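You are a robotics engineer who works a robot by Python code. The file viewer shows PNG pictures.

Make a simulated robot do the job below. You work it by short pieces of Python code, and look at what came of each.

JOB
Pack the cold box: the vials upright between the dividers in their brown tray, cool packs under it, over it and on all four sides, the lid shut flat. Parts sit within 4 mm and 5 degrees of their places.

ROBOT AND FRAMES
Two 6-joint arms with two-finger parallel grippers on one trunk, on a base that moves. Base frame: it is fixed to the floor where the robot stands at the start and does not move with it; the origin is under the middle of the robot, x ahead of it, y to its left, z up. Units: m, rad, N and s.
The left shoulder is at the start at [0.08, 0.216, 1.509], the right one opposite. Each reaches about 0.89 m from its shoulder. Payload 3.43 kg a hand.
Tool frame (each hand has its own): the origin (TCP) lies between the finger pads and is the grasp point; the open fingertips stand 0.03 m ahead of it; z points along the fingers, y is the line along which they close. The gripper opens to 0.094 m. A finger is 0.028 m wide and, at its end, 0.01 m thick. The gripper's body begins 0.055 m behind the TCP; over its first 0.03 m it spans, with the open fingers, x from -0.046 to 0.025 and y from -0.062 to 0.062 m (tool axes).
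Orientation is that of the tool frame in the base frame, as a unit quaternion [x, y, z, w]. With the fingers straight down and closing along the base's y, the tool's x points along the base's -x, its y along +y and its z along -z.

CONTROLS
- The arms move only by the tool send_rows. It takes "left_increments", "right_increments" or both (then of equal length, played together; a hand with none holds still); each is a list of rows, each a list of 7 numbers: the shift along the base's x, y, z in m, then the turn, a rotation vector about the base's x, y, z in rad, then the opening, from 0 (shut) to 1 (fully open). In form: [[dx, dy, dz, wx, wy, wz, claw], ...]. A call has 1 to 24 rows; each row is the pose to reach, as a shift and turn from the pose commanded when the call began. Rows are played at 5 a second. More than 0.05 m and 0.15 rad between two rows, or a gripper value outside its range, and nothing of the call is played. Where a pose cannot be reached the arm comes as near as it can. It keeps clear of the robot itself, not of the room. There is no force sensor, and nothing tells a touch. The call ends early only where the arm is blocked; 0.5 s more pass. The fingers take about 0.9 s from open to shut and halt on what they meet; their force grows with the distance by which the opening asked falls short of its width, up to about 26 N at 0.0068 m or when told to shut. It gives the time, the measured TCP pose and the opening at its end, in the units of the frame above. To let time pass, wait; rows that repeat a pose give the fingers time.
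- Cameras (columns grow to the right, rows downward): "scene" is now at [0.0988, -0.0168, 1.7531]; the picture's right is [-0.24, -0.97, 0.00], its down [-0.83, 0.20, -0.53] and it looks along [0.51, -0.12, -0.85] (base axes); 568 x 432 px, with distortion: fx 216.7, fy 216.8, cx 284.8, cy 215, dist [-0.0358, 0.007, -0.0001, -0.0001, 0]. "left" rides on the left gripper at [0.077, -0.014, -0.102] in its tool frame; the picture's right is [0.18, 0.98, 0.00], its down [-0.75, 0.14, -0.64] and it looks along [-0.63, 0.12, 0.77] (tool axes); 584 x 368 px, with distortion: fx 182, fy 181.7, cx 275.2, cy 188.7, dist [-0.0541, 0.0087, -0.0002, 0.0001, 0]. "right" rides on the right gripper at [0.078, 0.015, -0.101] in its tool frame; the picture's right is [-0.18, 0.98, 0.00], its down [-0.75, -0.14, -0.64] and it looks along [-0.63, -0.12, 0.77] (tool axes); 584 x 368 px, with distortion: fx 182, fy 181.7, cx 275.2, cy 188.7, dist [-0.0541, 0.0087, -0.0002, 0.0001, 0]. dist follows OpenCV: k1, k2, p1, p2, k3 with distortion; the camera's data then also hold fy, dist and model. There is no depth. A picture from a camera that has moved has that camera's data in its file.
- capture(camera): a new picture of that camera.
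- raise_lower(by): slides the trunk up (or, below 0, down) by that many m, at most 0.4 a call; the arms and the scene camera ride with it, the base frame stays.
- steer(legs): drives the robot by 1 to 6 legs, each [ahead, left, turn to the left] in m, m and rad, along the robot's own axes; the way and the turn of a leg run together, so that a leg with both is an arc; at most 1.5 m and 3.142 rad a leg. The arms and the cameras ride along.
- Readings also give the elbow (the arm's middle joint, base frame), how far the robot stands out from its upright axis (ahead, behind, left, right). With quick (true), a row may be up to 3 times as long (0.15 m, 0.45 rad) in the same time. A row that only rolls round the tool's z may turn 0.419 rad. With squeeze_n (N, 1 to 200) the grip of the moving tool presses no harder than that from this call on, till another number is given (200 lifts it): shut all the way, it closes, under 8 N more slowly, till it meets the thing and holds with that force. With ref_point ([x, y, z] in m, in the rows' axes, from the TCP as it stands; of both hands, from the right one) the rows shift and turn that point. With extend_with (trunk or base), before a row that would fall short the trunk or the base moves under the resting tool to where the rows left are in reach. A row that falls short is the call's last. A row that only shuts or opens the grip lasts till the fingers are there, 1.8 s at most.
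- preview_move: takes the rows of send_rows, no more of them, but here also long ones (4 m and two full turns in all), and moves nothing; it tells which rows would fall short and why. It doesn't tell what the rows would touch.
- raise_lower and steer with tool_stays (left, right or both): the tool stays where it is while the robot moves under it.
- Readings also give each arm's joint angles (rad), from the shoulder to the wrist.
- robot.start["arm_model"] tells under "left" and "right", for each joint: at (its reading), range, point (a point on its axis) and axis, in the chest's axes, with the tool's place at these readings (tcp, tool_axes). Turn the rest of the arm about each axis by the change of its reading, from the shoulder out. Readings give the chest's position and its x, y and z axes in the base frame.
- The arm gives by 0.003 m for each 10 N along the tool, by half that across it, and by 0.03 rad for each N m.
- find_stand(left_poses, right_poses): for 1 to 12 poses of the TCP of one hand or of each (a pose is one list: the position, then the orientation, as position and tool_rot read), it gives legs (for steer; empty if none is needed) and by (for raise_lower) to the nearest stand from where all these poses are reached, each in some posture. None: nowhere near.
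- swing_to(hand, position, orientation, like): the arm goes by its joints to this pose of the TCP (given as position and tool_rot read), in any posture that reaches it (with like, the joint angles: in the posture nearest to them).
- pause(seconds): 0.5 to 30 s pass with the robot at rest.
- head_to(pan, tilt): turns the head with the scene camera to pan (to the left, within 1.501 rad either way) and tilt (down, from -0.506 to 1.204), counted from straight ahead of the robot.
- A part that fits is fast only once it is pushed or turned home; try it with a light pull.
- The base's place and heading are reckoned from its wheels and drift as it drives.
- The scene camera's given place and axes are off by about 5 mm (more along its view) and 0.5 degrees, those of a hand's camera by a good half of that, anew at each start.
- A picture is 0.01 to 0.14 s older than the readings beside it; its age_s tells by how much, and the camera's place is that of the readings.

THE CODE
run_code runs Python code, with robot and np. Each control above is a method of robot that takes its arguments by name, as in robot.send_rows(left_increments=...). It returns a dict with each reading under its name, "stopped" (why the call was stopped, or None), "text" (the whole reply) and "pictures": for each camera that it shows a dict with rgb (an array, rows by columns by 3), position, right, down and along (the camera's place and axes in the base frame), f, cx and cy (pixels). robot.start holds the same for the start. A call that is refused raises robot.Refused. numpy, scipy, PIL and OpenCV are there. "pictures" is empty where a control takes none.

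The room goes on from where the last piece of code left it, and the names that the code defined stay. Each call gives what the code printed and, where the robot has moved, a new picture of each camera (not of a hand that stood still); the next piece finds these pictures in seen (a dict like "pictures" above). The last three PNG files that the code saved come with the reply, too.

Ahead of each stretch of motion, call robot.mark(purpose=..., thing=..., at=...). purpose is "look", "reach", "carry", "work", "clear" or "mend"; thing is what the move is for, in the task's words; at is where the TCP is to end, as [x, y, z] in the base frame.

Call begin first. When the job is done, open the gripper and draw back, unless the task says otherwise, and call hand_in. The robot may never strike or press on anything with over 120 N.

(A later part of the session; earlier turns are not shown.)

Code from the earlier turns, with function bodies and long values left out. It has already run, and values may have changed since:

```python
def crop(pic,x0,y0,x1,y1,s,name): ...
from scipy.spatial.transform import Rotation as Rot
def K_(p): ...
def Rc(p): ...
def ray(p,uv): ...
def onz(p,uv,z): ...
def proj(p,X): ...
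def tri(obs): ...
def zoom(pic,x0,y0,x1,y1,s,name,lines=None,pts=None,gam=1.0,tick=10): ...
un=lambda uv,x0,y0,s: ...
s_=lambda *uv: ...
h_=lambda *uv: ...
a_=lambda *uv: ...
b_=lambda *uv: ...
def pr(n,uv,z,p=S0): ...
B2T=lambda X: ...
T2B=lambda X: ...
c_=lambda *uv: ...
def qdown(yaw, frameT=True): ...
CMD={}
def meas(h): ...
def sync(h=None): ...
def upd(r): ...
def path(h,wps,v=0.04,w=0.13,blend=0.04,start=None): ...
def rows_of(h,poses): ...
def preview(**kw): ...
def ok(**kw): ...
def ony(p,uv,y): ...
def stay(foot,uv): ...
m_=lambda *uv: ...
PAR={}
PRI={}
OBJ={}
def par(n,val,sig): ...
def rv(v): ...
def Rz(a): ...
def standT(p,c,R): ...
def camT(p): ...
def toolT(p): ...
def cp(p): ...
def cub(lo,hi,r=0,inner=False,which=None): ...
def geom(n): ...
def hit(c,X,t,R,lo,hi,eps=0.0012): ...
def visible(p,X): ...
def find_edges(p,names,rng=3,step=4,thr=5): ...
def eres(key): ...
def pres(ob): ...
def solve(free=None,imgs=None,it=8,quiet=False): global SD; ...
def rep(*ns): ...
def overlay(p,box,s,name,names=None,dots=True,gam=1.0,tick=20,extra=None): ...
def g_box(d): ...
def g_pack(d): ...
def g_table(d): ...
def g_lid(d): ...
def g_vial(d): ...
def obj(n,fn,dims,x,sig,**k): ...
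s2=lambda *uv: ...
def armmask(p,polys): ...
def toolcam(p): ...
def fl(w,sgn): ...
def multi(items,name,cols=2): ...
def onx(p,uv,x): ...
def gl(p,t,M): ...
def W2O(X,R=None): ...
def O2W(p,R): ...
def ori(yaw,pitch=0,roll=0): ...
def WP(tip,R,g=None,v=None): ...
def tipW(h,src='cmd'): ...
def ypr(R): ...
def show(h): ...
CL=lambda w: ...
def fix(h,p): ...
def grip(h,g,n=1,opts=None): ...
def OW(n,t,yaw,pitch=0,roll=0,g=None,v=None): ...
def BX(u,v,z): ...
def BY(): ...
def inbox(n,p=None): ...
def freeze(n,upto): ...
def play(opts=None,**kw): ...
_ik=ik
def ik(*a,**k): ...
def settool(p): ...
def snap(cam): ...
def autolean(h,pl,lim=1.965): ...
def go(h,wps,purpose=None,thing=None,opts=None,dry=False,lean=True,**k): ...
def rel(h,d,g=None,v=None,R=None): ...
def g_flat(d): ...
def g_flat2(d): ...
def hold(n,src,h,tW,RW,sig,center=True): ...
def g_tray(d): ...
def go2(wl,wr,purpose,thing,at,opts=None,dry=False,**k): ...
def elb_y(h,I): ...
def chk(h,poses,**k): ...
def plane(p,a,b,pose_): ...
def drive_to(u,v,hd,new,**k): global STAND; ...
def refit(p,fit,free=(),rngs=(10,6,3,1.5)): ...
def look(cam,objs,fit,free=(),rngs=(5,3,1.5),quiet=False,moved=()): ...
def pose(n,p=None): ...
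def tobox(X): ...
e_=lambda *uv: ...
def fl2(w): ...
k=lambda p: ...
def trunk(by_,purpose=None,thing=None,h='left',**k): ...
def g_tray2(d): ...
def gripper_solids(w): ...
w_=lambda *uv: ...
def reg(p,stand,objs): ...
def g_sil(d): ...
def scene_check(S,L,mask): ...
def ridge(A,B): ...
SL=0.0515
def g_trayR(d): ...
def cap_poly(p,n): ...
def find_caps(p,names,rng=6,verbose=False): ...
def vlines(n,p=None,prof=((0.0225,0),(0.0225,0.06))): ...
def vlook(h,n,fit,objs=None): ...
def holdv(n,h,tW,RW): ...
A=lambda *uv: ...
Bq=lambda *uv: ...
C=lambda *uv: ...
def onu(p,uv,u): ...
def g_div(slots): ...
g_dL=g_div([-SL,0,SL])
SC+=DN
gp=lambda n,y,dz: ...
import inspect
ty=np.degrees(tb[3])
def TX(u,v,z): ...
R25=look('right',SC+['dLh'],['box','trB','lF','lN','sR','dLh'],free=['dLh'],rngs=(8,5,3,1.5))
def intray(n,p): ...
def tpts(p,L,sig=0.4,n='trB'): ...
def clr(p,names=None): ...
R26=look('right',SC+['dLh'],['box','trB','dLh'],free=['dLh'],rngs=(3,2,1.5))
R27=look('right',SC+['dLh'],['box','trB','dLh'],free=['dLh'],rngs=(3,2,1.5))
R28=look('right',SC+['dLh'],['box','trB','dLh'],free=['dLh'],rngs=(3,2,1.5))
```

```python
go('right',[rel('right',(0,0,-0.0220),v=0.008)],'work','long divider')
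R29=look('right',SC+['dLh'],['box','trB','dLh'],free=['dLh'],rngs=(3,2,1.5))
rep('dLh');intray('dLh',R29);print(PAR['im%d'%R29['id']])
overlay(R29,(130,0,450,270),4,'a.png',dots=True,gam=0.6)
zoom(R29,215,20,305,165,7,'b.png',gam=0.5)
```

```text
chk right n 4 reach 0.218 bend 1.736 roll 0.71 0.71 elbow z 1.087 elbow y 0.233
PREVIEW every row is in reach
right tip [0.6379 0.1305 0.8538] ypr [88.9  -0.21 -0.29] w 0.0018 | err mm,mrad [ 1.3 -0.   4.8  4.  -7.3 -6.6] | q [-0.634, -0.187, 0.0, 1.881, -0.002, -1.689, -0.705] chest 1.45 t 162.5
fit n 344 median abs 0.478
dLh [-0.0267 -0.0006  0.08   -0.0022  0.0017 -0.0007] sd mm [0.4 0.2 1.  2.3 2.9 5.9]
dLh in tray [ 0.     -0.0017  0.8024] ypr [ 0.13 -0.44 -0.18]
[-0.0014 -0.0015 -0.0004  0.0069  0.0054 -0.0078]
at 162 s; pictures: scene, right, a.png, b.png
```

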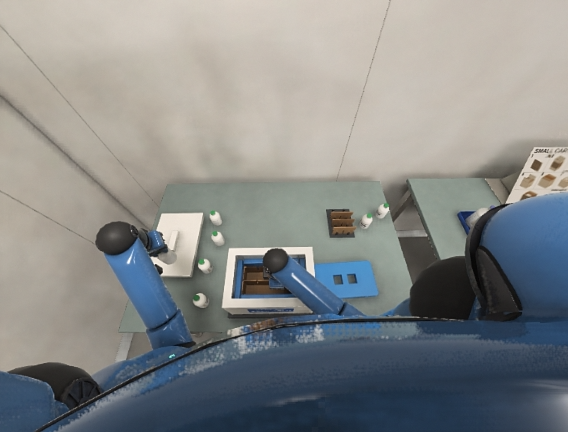

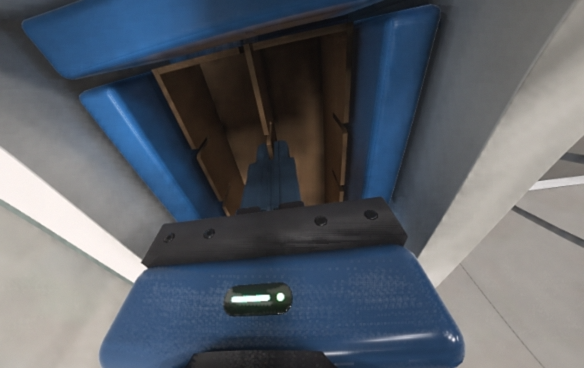

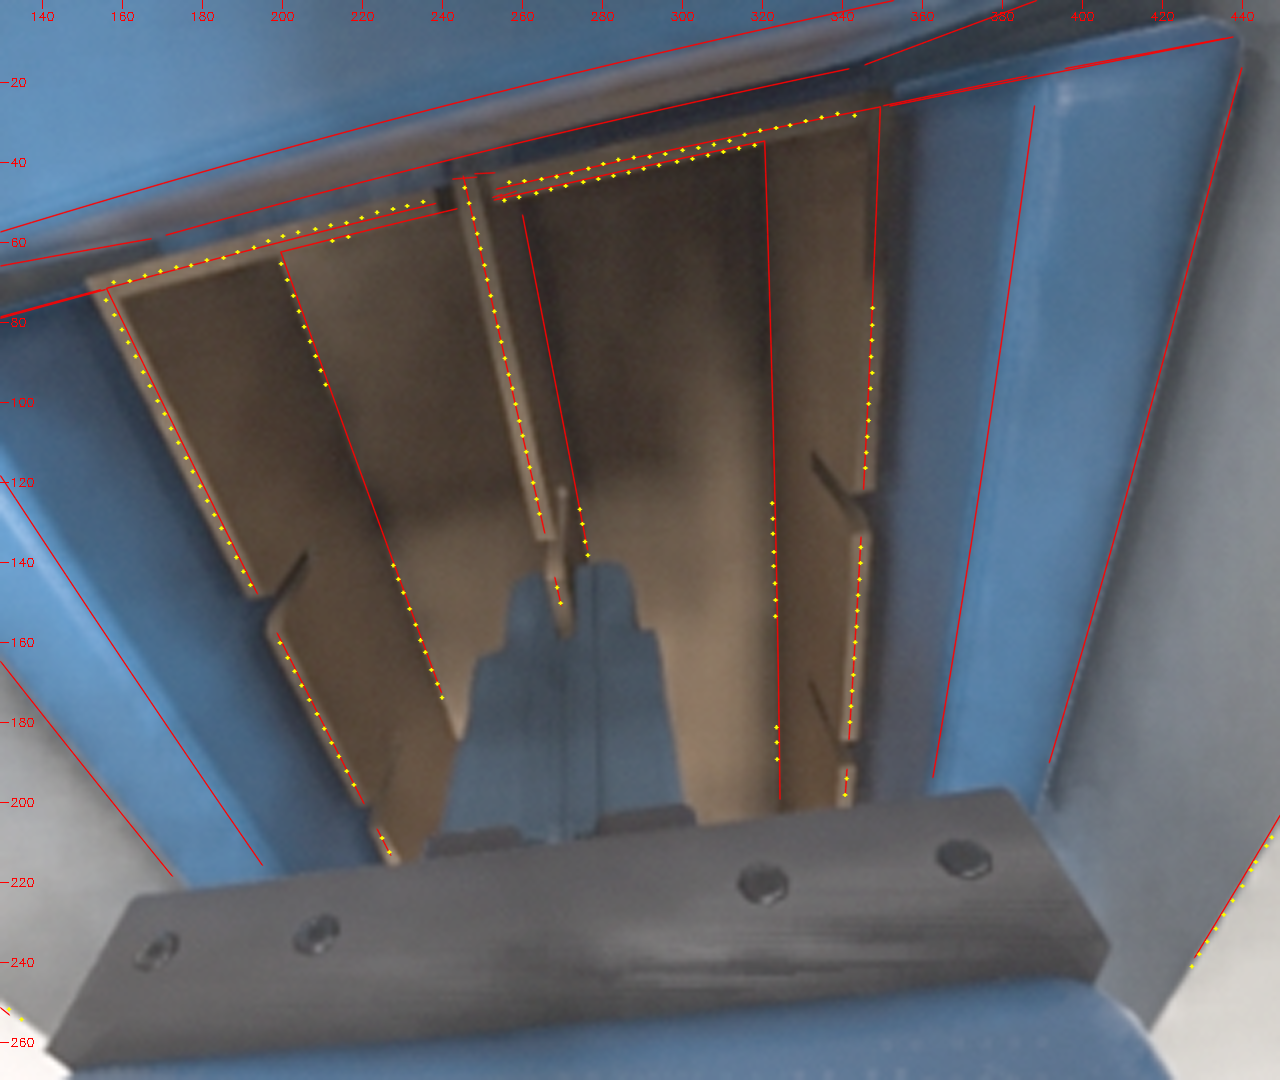

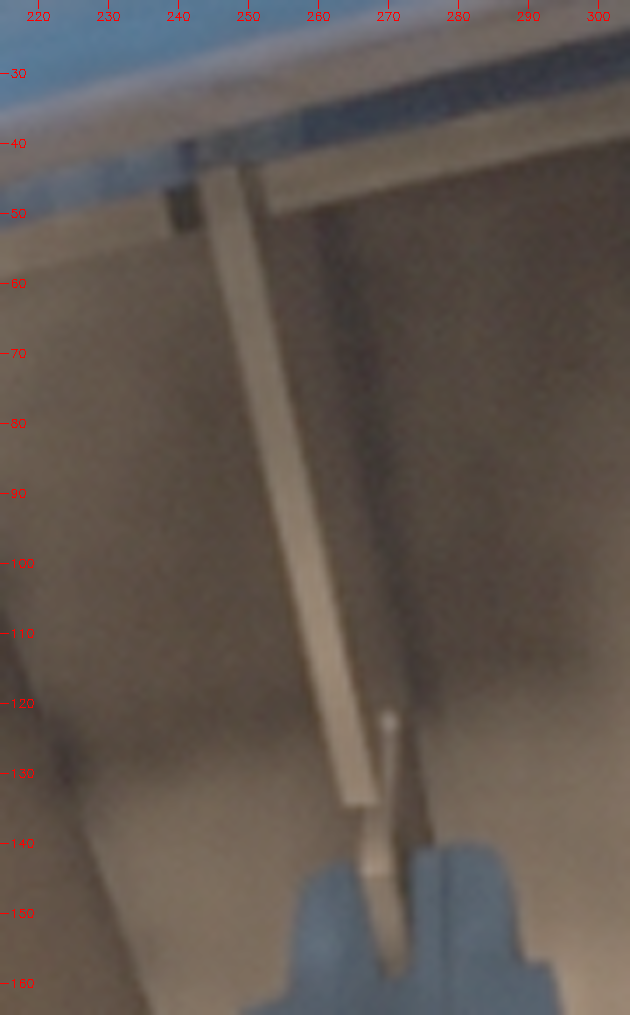

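```python
for n_ in ['d1','d2','d3']:
    for y_ in (0.026,):
        w_=WP(gp(n_,y_,-0.016),ori(np.degrees(PAR[n_][3])+90)); print(n_,ik('right',w_[0],w_[1]))
for v_ in (-SL,0,SL):
    for z_ in (0.853,0.925,0.955,1.0):
        w_=WP(TX(0.026,v_,z_),ori(ty)); i_=ik('right',w_[0],w_[1]); print(v_,z_,{k:i_[k] for k in ('reach','bend','roll')},round(elb_y('right',[i_]),3))
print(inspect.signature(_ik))
```

```text
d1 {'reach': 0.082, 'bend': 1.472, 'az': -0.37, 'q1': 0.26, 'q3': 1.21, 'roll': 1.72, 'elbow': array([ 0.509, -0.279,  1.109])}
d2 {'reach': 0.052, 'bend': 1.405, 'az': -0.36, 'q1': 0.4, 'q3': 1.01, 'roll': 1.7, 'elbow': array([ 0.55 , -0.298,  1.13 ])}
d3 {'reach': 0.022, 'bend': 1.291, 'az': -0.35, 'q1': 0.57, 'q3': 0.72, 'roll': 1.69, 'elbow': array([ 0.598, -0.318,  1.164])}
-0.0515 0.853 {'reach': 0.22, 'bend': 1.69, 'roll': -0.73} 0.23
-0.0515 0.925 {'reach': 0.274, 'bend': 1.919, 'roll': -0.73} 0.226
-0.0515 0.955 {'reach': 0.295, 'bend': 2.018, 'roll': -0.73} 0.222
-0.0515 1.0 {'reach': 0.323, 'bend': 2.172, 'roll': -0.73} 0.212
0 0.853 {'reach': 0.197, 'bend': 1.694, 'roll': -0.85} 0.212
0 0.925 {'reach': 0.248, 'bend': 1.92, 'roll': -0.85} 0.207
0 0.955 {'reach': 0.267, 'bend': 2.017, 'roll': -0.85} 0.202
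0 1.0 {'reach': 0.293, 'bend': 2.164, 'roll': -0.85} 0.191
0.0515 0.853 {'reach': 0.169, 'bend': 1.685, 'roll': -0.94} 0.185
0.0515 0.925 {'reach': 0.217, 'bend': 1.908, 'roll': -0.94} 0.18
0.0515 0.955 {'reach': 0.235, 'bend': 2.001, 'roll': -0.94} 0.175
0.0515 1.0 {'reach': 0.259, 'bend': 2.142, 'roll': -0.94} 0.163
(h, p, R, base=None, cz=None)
at 162 s; pictures: none, as the robot has not moved
```

```python
for v_ in (0,SL):
  for z_ in (0.853,0.89,0.925,0.94,0.955):
    pl=path('right',[WP(TX(0.026,v_-0.04,0.93),ori(ty+30)),WP(TX(0.028,v_,z_),ori(ty))])
    r_=robot.preview_move(right_increments=rows_of('right',pl)); print(v_,z_,r_['text'][:300])
```

```text
0 0.853 every row is in reach
0 0.89 every row is in reach
0 0.925 every row is in reach
0 0.94 every row is in reach
0 0.955 right hand would fall short: row 14 (row 14: joint 5 at its end (1 is at the shoulder); short by 0.006 m and 0.052 rad; the last pose is in reach with the trunk moved by 0.05 m; with extend_with the robot looks for a place from which the rows are in reach)
0.0515 0.853 every row is in reach
0.0515 0.89 every row is in reach
0.0515 0.925 every row is in reach
0.0515 0.94 every row is in reach
0.0515 0.955 every row is in reach
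at 162 s; pictures: scene
```

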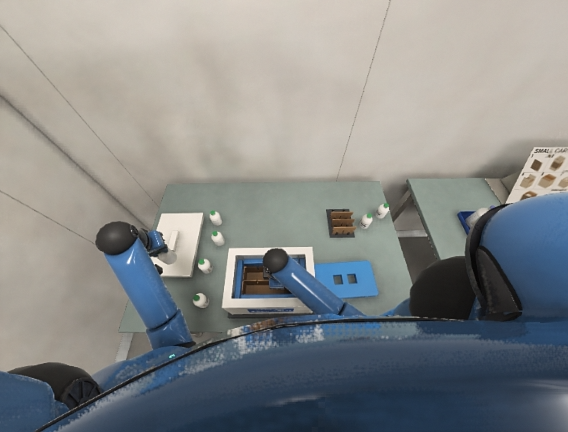

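```python
robot.mark(purpose='clear',thing='long divider',at=[float(x) for x in CMD['right'][0]+[0,0,0.1]])
fix('right',R29)
CMD['right']=(CMD['right'][0]-[0,0,0.002],CMD['right'][1])
grip('right',CL(0.020))
obj('dLp',g_dL,'ddL',np.r_[TX(0,-0.001,0.8026),PAR['trB'][3],0,0],[.001,.001,.001,.003,0,0]); SC.append('dLp')
t0_,M0_=tipW('right')
Rd=ori(np.degrees(PAR['d1'][3])+90)
go('right',[WP(t0_+[0,0,0.035],M0_,None,0.025),WP(t0_+[0.005,-0.01,0.10],M0_),WP((0.70,0.07,0.965),Rd),WP((0.80,-0.04,0.955),Rd),WP(gp('d1',0.026,0.065),Rd),WP(gp('d1',0.026,0.022),Rd,None,0.025)],'reach','short divider')
R30=look('right',SC,['d1','d2','d3','f1','box'],rngs=(5,3,1.5))
print(PAR['im%d'%R30['id']]); t,M=toolT(R30); print('grip point in tool',(gp('d1',0.026,0)-t)@M,ypr(M))
overlay(R30,(130,30,430,270),4,'a.png',dots=True,gam=0.8)
```

```text
fix right [-0.4 -1.6  3.4] [ 0.17  0.19 -0.46]
right tip [0.6371 0.1293 0.8504] ypr [88.84 -0.2   0.28] w 0.0199 | err mm,mrad [  0.9   0.2  -0.    7.4  10.7 -10.7] | q [-0.628, -0.187, 0.0, 1.873, 0.005, -1.686, -0.71] chest 1.4499 t 163.2
lean deg [0.  0.  0.3 2.3 3.9 4.6 4.4 3.9 3.2 1.2 0.  0.  0.  0.  0.  0. ]
chk right n 16 reach 0.108 bend 1.965 roll 0.71 1.72 elbow z 1.086 elbow y 0.215
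PREVIEW every row is in reach
right tip [ 0.8815 -0.1506  0.8436] ypr [88.83 -0.49  0.49] w 0.0199 | err mm,mrad [  0.8   2.6  -0.5   8.7   8.5 -14.2] | q [0.367, 0.246, 0.0, 1.353, 0.007, -1.607, -1.705] chest 1.45 t 166.8
fit n 469 median abs 0.188
[-0.0002 -0.0036 -0.0028 -0.0031  0.0002 -0.0014]
grip point in tool [-0.0018 -0.0008  0.0506] [88.89 -0.55  0.39]
at 167 s; pictures: scene, right, a.png
```

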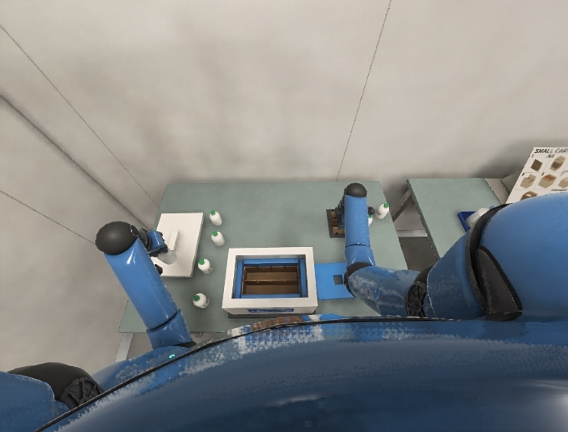

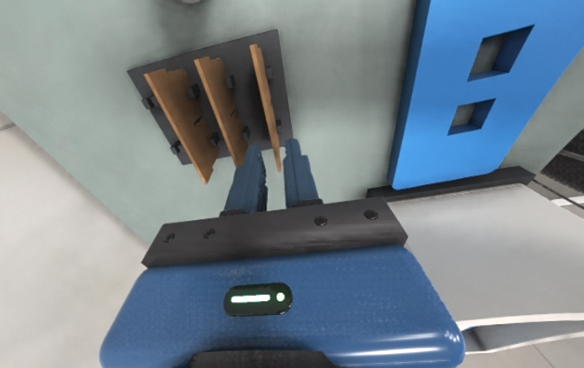

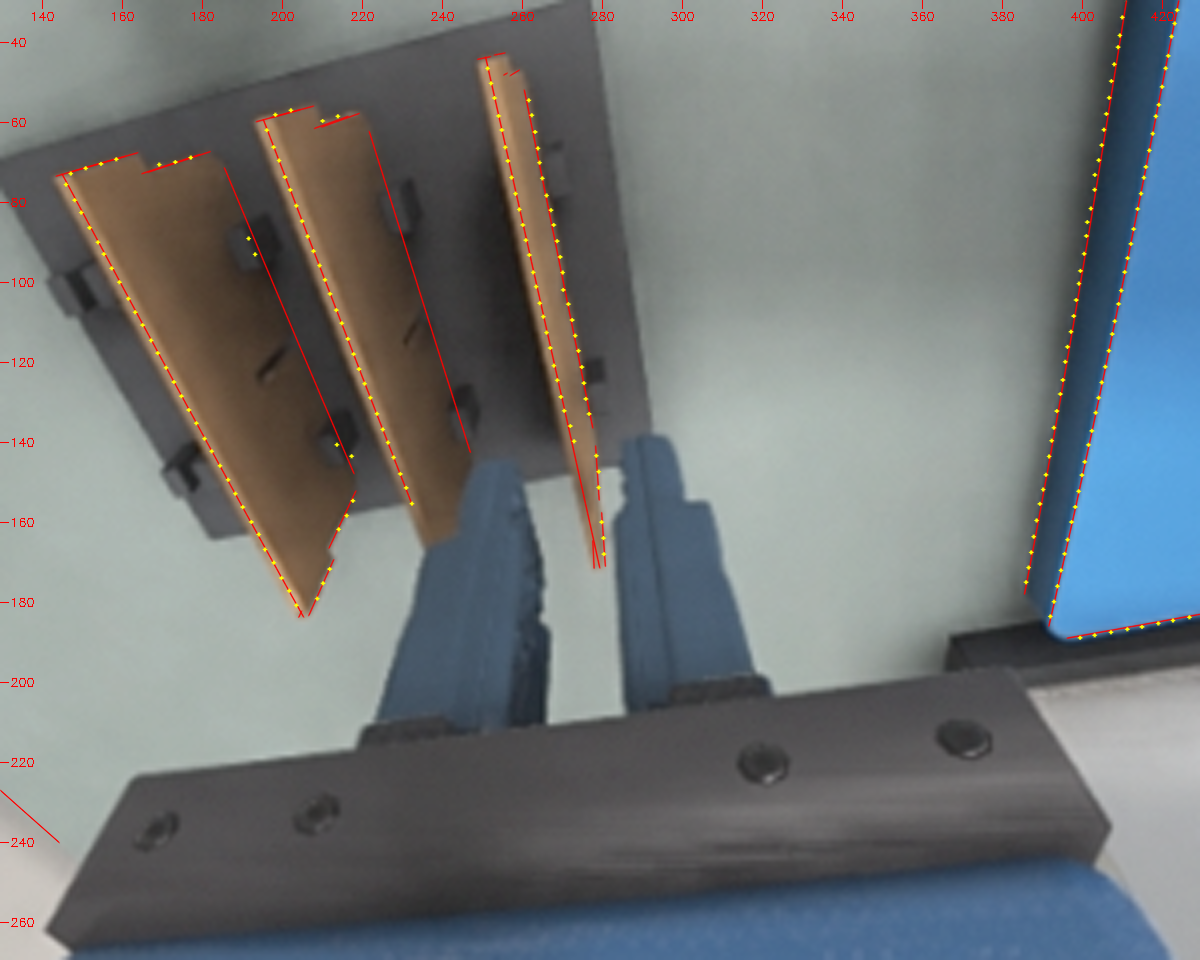

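```python
fix('right',R30)
go('right',[WP(gp('d1',0.026,-0.016),Rd,None,0.02)],'reach','short divider')
tW,RW=tipW('right')
grip('right',0)
hold('d1h','d1','right',tW,RW,[.002,.0005,.002,.005,.01,.01])
R31=look('right',SC+['d1h'],['d2','d3','f1','d1h'],free=['d1h'],rngs=(3,2,1.5))
rep('d1h'); print(toolT(R31)[0]+0.03*toolT(R31)[1][:,2],ypr(toolT(R31)[1]),pose('d1h',R31)[0])
overlay(R31,(130,0,430,240),4,'a.png',dots=True)
def endchk(n,p,name):
    t,M=pose(n,p); a,b,h,e,th=PAR['ddS']
    pts=[t+M@np.array(x) for x in ([-.0015,-a,h],[.0015,-a,h],[-.0015,-a,h-e],[-.0015,-b,h-e],[-.0015,-b,0],[-.0015,0,0.033])]
    q=cp(p); print(np.round(np.array([proj(q,x) for x in pts]).reshape(-1,2),1)); zoom(q,225,25,305,165,8,name,pts=pts)
endchk('d1h',R31,'b.png')
```

```text
fix right [-0.5 -2.  -1.4] [-0.76 -0.55  0.39]
chk right n 2 reach 0.082 bend 1.538 roll 1.72 1.72 elbow z 1.108 elbow y 0.261
PREVIEW every row is in reach
right tip [ 0.8821 -0.1508  0.8087] ypr [89.57  0.44  0.18] w 0.0199 | err mm,mrad [ 1.   2.4  2.6 -7.6  3.1 -1.4] | q [0.354, 0.258, 0.0, 1.223, -0.007, -1.484, -1.707] chest 1.45 t 167.7
right tip [ 0.8822 -0.1506  0.8091] ypr [89.57  0.44  0.18] w 0.0021 | err mm,mrad [ 1.2  2.6  3.  -7.6  3.1 -1.4] | q [0.354, 0.26, 0.0, 1.222, -0.007, -1.484, -1.705] chest 1.45 t 168.4
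d1h [0.026  0.     0.0795]
fit n 401 median abs 0.206
d1h [ 0.026  -0.0005  0.079  -0.0015  0.0009  0.0006] sd mm [2.  0.2 1.9 3.3 3.2 9.8]
[ 0.8813 -0.1526  0.8068] [89.72  0.46  0.16] [ 0.8815 -0.179   0.758 ]
[[247.6  38.8]
 [241.8  40.2]
 [253.   39.3]
 [254.5  46.6]
 [258.9  45.5]
 [270.2 119.7]]
at 168 s; pictures: scene, right, a.png, b.png
```

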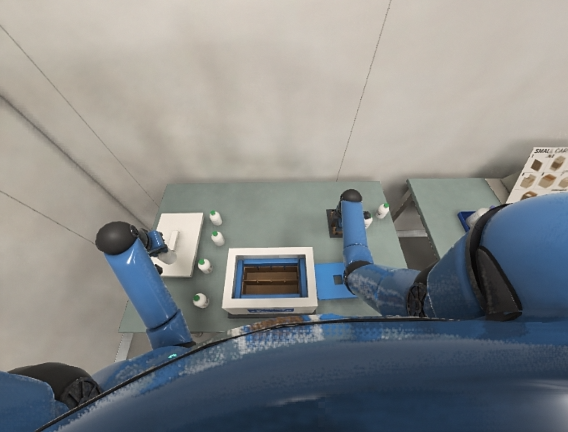

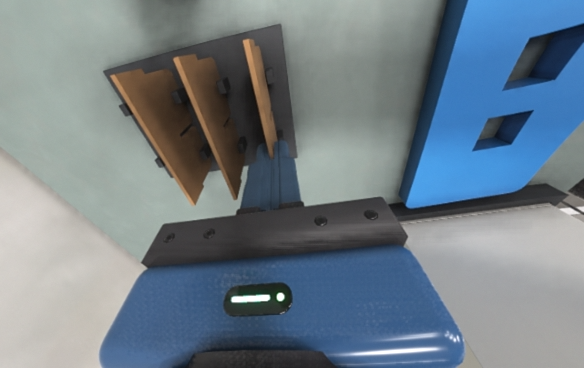

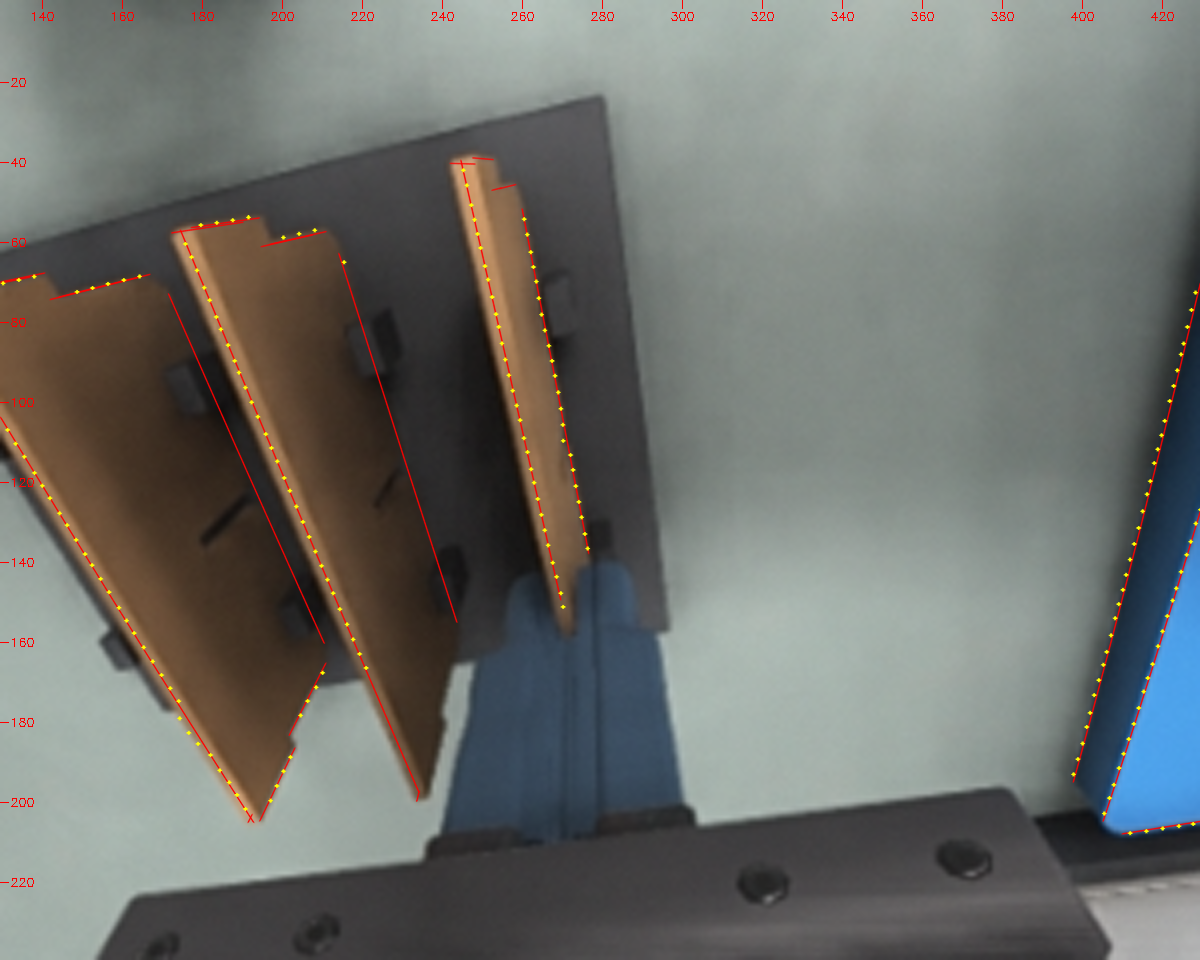

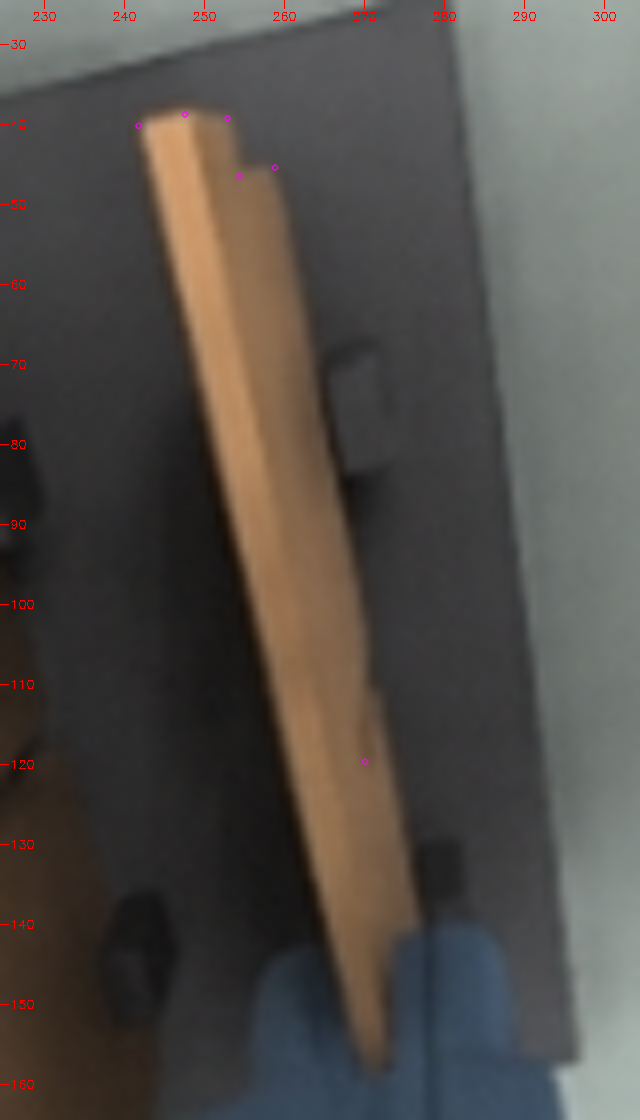

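```python
def reseat(nh,n,p,dx=None):
    t,M=toolT(p); to,Mo=pose(n); x=M.T@(to-t); r_=Rot.from_matrix(M.T@Mo@OBJ[nh]['R0'].T).as_rotvec()
    print('in hand by vision',np.round(x,4),np.round(r_,4))
    PAR[nh][0]=x[0] if dx is None else dx; PAR[nh][2]=x[2]; PAR[nh][5]=r_[1]
    PRI[nh]=(PAR[nh].copy(),np.array([.0004,.0004,.001,.003,.004,.004]))
PAR['d1'][5]=0; PAR['d2'][5]=0; PAR['d3'][5]=0
reseat('d1h','d1',R31)
def carry_div(nh,vs,dry=False):
    t0_,M0_=tipW('right'); yo=ty-90
    w=[WP(t0_+[0,0,0.03],M0_,None,0.02),WP(t0_+[0,0,0.085],M0_),
       OW(nh,(0.80,-0.04,0.945),yo+55),OW(nh,(0.73,0.07+vs*0.4,0.962),yo+22),OW(nh,TX(0.015,vs*0.7-0.01,0.957),yo+3),OW(nh,TX(0,vs,0.935),yo,v=0.025),OW(nh,TX(0,vs,0.900),yo,v=0.02)]
    if dry:
        pl=go('right',w,dry=True)
        for p_,R_,g_ in pl:
            c,M=O2W(p_,R_); x=PAR[nh]; print(np.round(c+M@x[:3],3),ypr(M))
    else: go('right',w,'carry','short divider')
carry_div('d1h',SL,dry=True)
```

```text
in hand by vision [ 0.0262 -0.0004  0.0805] [ 0.0028 -0.008   0.0012]
lean deg [ 0.   0.   0.   0.5  2.5  4.5  6.5  8.5 10.5 11.5 12.1 12.8 13.3 13.3 12.8 12.1 10.1  8.1  6.1  1.6]
chk right n 20 reach 0.09 bend 1.965 roll -0.94 1.72 elbow z 1.087 elbow y 0.178
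PREVIEW every row is in reach
[ 0.881 -0.179  0.767] [89.65  0.    0.  ]
[ 0.881 -0.179  0.79 ] [89.65  0.    0.  ]
[ 0.881 -0.179  0.824] [89.65  0.    0.  ]
[ 0.873 -0.164  0.853] [85.59  0.07 -0.49]
[ 0.859 -0.137  0.874] [78.51 -0.21 -2.45]
[ 0.845 -0.109  0.894] [71.47 -1.23 -4.22]
[ 0.832 -0.08   0.914] [64.49 -2.93 -5.6 ]
[ 0.819 -0.05   0.934] [57.55 -5.2  -6.38]
[ 0.806 -0.021  0.945] [50.62 -7.9  -6.39]
[0.791 0.009 0.948] [43.54 -9.83 -5.02]
[0.777 0.038 0.951] [ 36.34 -11.3   -3.02]
[0.762 0.068 0.954] [ 29.04 -12.36  -0.6 ]
[0.746 0.099 0.957] [ 21.67 -12.67   2.15]
[0.721 0.131 0.957] [ 14.96 -11.93   4.9 ]
[0.693 0.163 0.956] [  8.45 -10.21   7.22]
[0.668 0.193 0.953] [ 2.09 -8.02  8.78]
[0.652 0.21  0.941] [ 0.09 -5.88  7.98]
[0.645 0.218 0.925] [-0.87 -4.34  6.63]
[0.643 0.216 0.906] [-0.76 -3.15  5.01]
[0.639 0.211 0.9  ] [-0.65 -0.49  1.35]
at 168 s; pictures: scene
```

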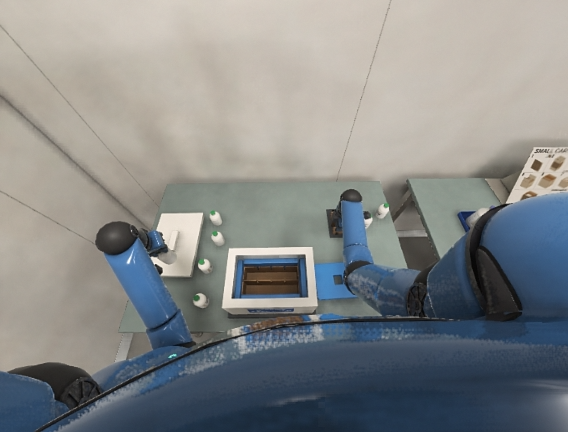

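```python
def carry_div(nh,vs,dry=False):
    t0_,M0_=tipW('right'); yo=ty-90
    w=[WP(t0_+[0,0,0.03],M0_,None,0.02),WP(t0_+[0,0,0.085],M0_),
       OW(nh,(0.80,-0.04,0.953),yo+55),OW(nh,(0.73,0.07+vs*0.4,0.970),yo+22),OW(nh,TX(0.012,vs*0.7-0.01,0.962),yo+3),OW(nh,TX(0,vs,0.935),yo,v=0.025),OW(nh,TX(0,vs,0.900),yo,v=0.02)]
    if dry:
        pl=go('right',w,dry=True)
        for p_,R_,g_ in pl:
            c,M=O2W(p_,R_); x=PAR[nh]; print(np.round(c+M@x[:3],3),ypr(M))
    else: go('right',w,'carry','short divider')
carry_div('d1h',SL)
R32=look('right',SC+['d1h'],['box','trB','dLp','d1h'],free=['d1h'],rngs=(6,4,2,1.5))
rep('d1h');intray('d1h',R32);print(PAR['im%d'%R32['id']])
overlay(R32,(130,0,450,270),4,'a.png',dots=True,gam=0.6)
```

```text
lean deg [ 0.   0.   0.1  2.1  4.1  6.1  8.1 10.1 12.1 12.8 13.8 14.2 14.7 14.4 14.  12.8 10.8  8.8  6.8  1.6]
chk right n 20 reach 0.09 bend 1.965 roll -0.94 1.72 elbow z 1.087 elbow y 0.178
PREVIEW every row is in reach
right tip [0.6648 0.2138 0.9526] ypr [-0.82 -0.19  1.66] w 0.0021 | err mm,mrad [-0.2  4.3  2.4  5.5  5.1 -2.9] | q [-0.714, 0.065, 0.0, 1.932, 0.014, -1.972, 0.946] chest 1.45 t 173.0
fit n 567 median abs 0.218
d1h [ 0.0262 -0.0006  0.0804 -0.0014  0.0008 -0.008 ] sd mm [0.4 0.2 1.  2.5 2.4 4. ]
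d1h in tray [-0.0017  0.0588  0.9011] ypr [-89.82   1.66   0.4 ]
[ 0.0019 -0.0029 -0.0024  0.0044  0.0057 -0.0046]
at 173 s; pictures: scene, right, a.png
```

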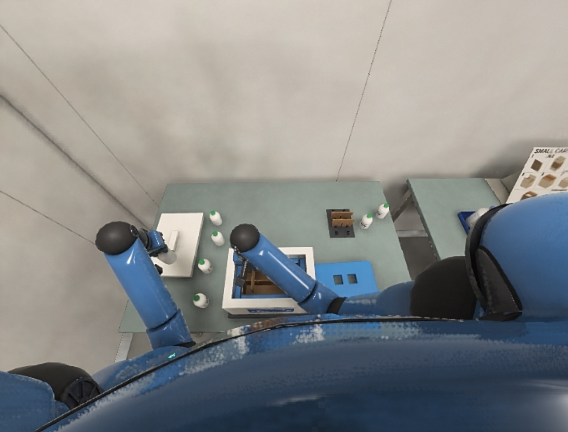

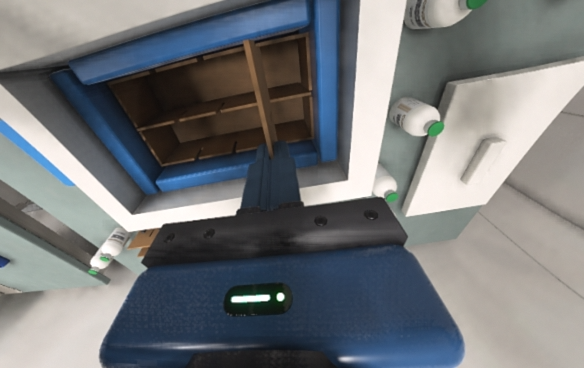

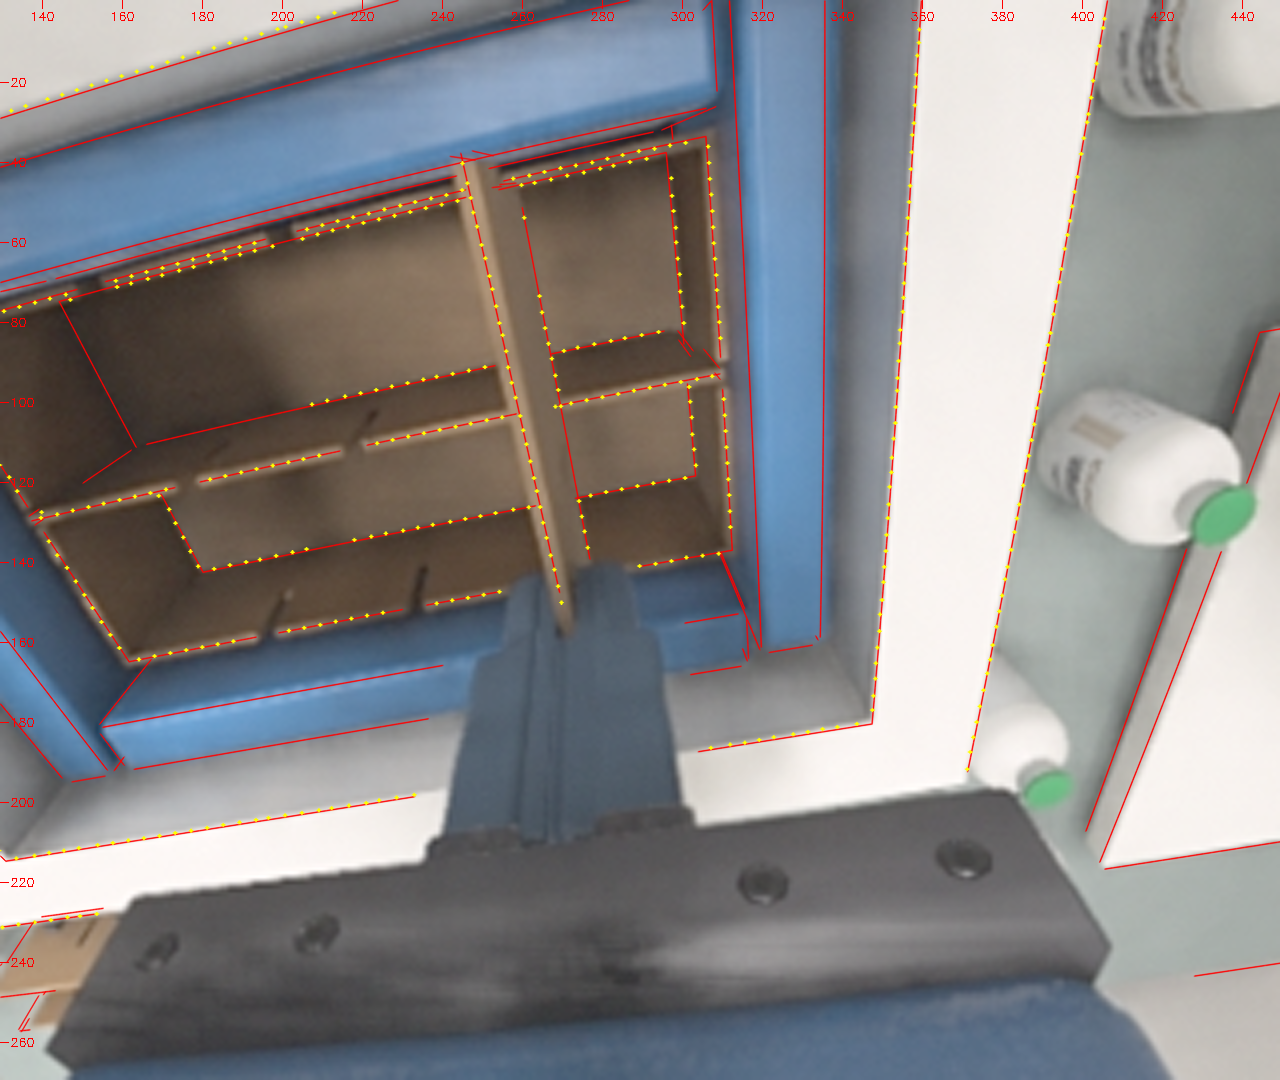

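```python
def step_div(nh,vs,zs,p,purpose='carry',v=0.012,name='a.png',du=0.0):
    if p is not None: fix('right',p)
    go('right',[OW(nh,TX(du,vs,z_),ty-90,v=v) for z_ in zs],purpose,'short divider')
    q=look('right',SC+[nh],['box','trB','dLp',nh]+[k for k in SC if k in('d1p','d2p')],free=[nh],rngs=(3,2,1.5))
    rep(nh);intray(nh,q);print(PAR['im%d'%q['id']])
    overlay(q,(130,0,450,270),4,name,dots=True,gam=0.6); return q
PAR['d1h'][0]=0.0259; PRI['d1h'][0][0]=0.0259
R33=step_div('d1h',SL,[0.890,0.876],R32)
```

```text
fix right [-2.4  5.4  1.2] [0.2  0.56 0.35]
chk right n 4 reach 0.216 bend 1.964 roll -0.94 -0.94 elbow z 1.09 elbow y 0.176
PREVIEW every row is in reach
right tip [0.6689 0.2083 0.928 ] ypr [-0.8   0.41 -0.3 ] w 0.0021 | err mm,mrad [ 4.7 -0.7  1.8 -6.  -0.7 -2.8] | q [-0.709, 0.061, 0.0, 1.855, 0.0, -1.923, 0.935] chest 1.45 t 174.1
fit n 555 median abs 0.196
d1h [ 0.0259 -0.0006  0.0804 -0.001   0.0016 -0.0081] sd mm [0.4 0.2 1.  2.5 2.4 4. ]
d1h in tray [0.0003 0.0523 0.876 ] ypr [-89.77  -0.33   0.04]
[-0.     -0.0029 -0.0006  0.0041  0.0061 -0.0054]
at 174 s; pictures: scene, right, a.png
```

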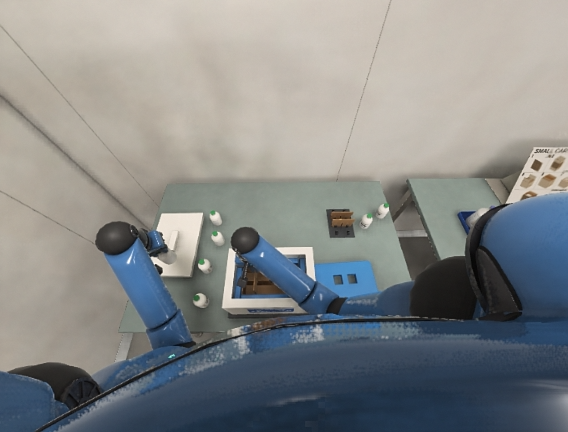

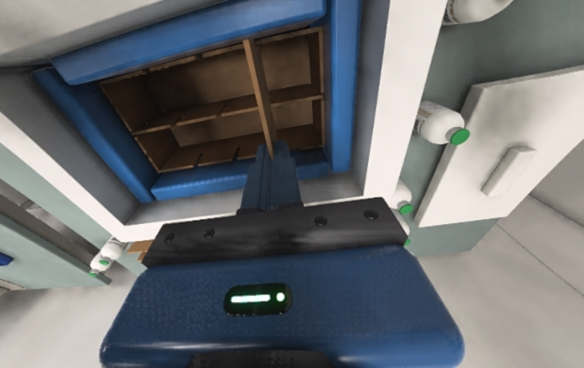

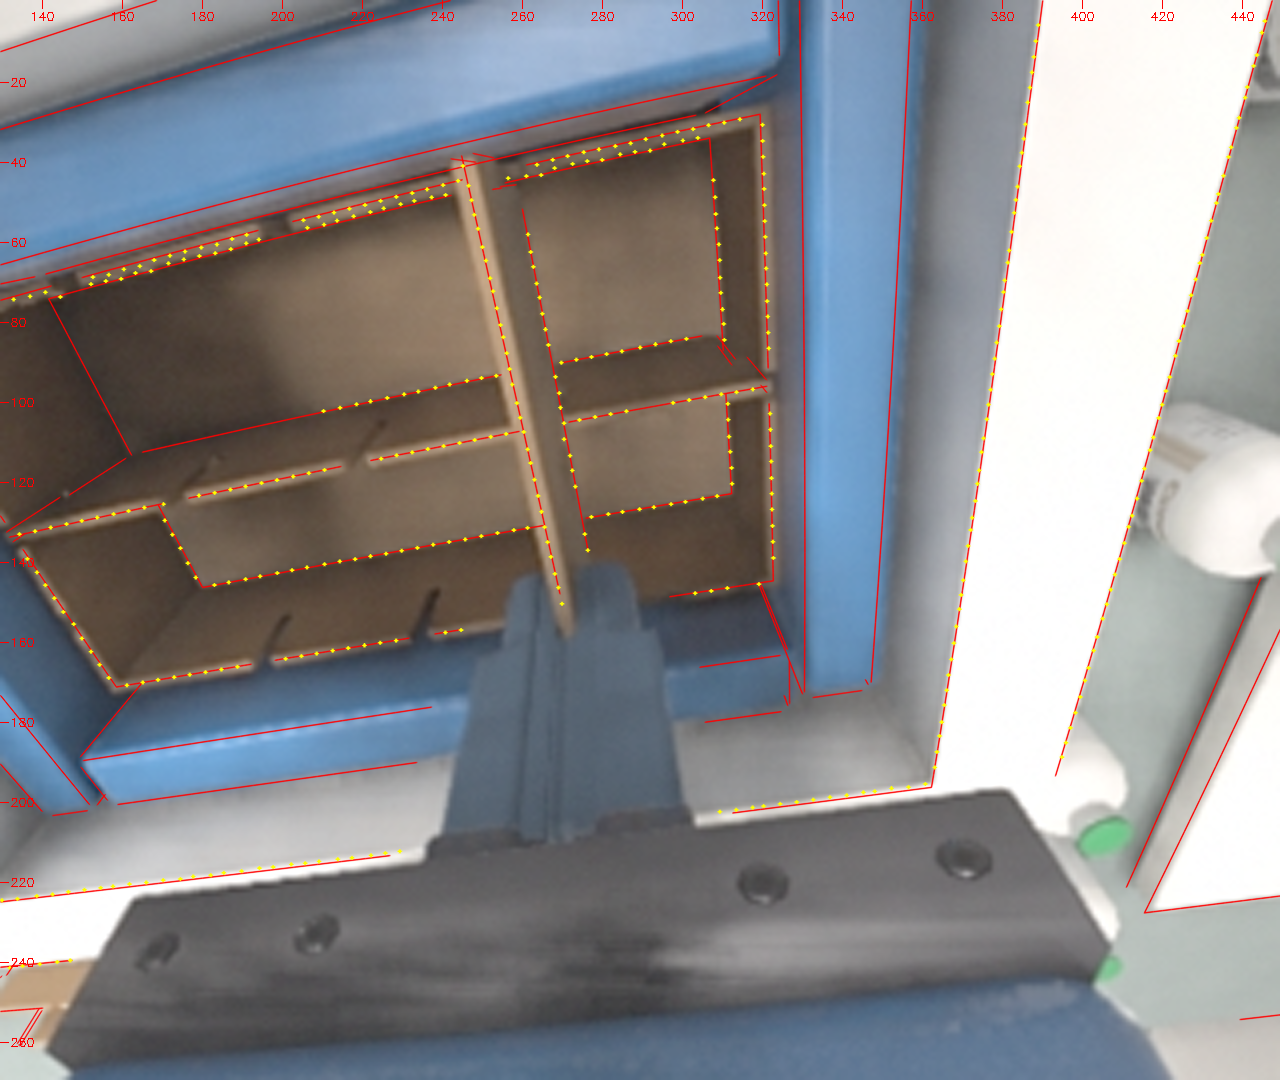

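```python
R34=step_div('d1h',SL-0.0003,[0.843],R33,v=0.009)
```

```text
fix right [0.3 1.3 0. ] [ 0.24 -0.03 -0.28]
chk right n 5 reach 0.195 bend 1.902 roll -0.94 -0.94 elbow z 1.089 elbow y 0.178
PREVIEW every row is in reach
right tip [0.6666 0.2068 0.8942] ypr [-0.8   0.41 -0.3 ] w 0.0021 | err mm,mrad [ 2.4 -1.9  1.  -6.9 -0.8 -3.2] | q [-0.707, 0.04, 0.0, 1.773, 0.002, -1.822, 0.934] chest 1.45 t 175.4
fit n 525 median abs 0.211
d1h [ 0.0259 -0.0006  0.0805 -0.0005  0.0023 -0.0082] sd mm [0.4 0.2 1.  2.4 2.4 4. ]
d1h in tray [0.0001 0.0506 0.8426] ypr [-89.82  -0.38   0.18]
[ 0.0002 -0.004  -0.0011 -0.001   0.0064 -0.0055]
at 175 s; pictures: scene, right, a.png
```

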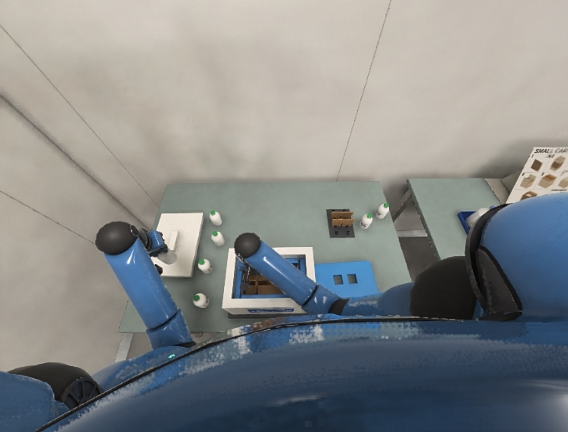

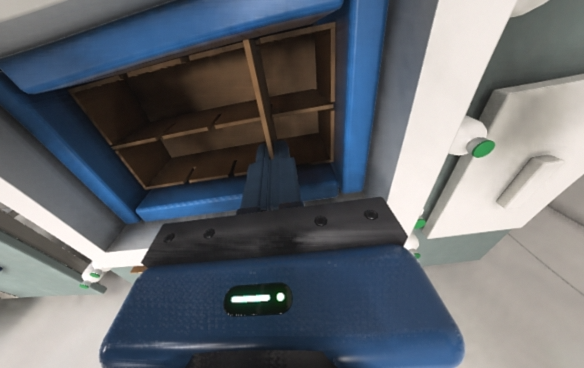

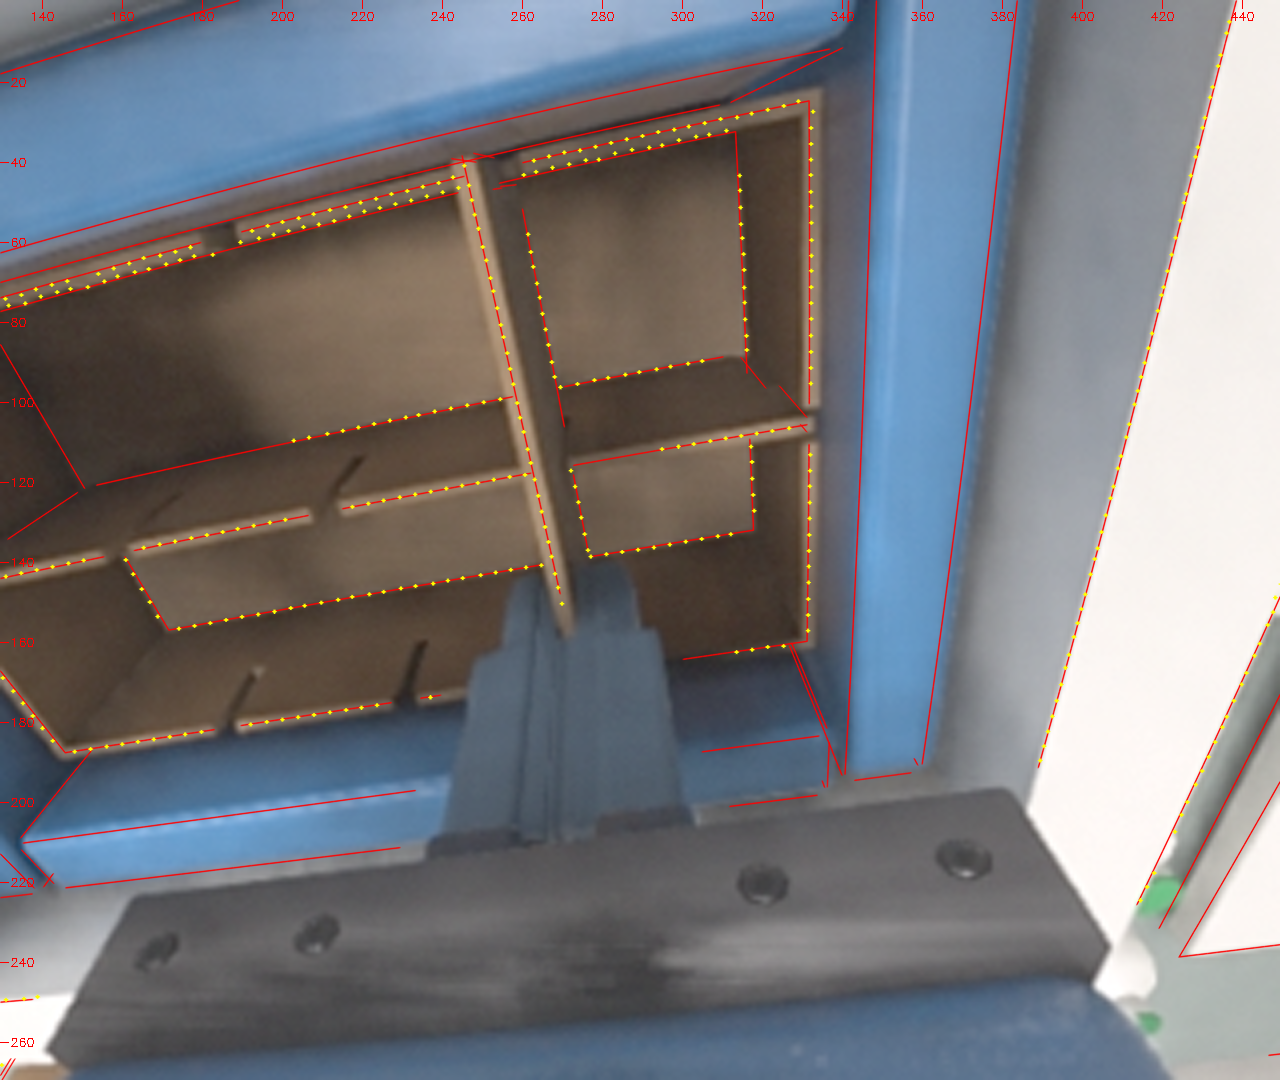

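```python
def seat_div(nh,vs,p):
    q=step_div(nh,vs,[0.820],p,'work',v=0.008,name='a.png')
    x,a=intray(nh,q)
    if abs(x[2]-0.820)>0.0025 or abs(PAR[nh][2]-PRI[nh][0][2])>0.001: print('HELD UP?'); return q
    go('right',[rel('right',(0,0,0.8012-x[2]),v=0.008)],'work','short divider')
    q=look('right',SC+[nh],['box','trB','dLp',nh],free=[nh],rngs=(3,2,1.5))
    rep(nh);intray(nh,q); overlay(q,(130,0,450,270),4,'a.png',dots=True,gam=0.6); zoom(q,215,20,305,165,7,'b.png',gam=0.5); return q
R35=seat_div('d1h',SL-0.0003,R34)
```

```text
fix right [-0.1 -0.2 -0.3] [ 0.2  -0.18 -0.34]
chk right n 4 reach 0.18 bend 1.8 roll -0.94 -0.94 elbow z 1.089 elbow y 0.183
PREVIEW every row is in reach
right tip [0.6689 0.2073 0.8732] ypr [-1.26  0.26  0.19] w 0.0021 | err mm,mrad [  4.7  -1.4   3.    0.9  -3.6 -11.8] | q [-0.702, 0.033, 0.0, 1.712, 0.007, -1.745, 0.939] chest 1.45 t 176.7
fit n 550 median abs 0.247
d1h [ 0.0259 -0.0006  0.0805 -0.0005  0.0023 -0.0082] sd mm [0.4 0.2 1.  2.5 2.4 4. ]
d1h in tray [0.0004 0.0521 0.8203] ypr [-90.27   0.16   0.23]
[ 0.0007 -0.0041 -0.0017 -0.      0.007  -0.0067]
d1h in tray [0.0004 0.0521 0.8203] ypr [-90.27   0.16   0.23]
chk right n 4 reach 0.167 bend 1.729 roll -0.94 -0.94 elbow z 1.089 elbow y 0.185
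PREVIEW every row is in reach
right tip [0.6682 0.2064 0.8556] ypr [-1.26  0.28  0.3 ] w 0.0021 | err mm,mrad [  4.   -2.3   4.5   2.9  -3.3 -11.8] | q [-0.702, 0.031, 0.0, 1.663, 0.007, -1.693, 0.937] chest 1.4494 t 177.6
fit n 553 median abs 0.287
d1h [ 0.0259 -0.0006  0.0805 -0.0011  0.0021 -0.0081] sd mm [0.4 0.2 1.  2.6 2.4 4. ]
d1h in tray [-0.0002  0.0518  0.8044] ypr [-90.26   0.24   0.25]
at 178 s; pictures: scene, right, a.png, b.png
```

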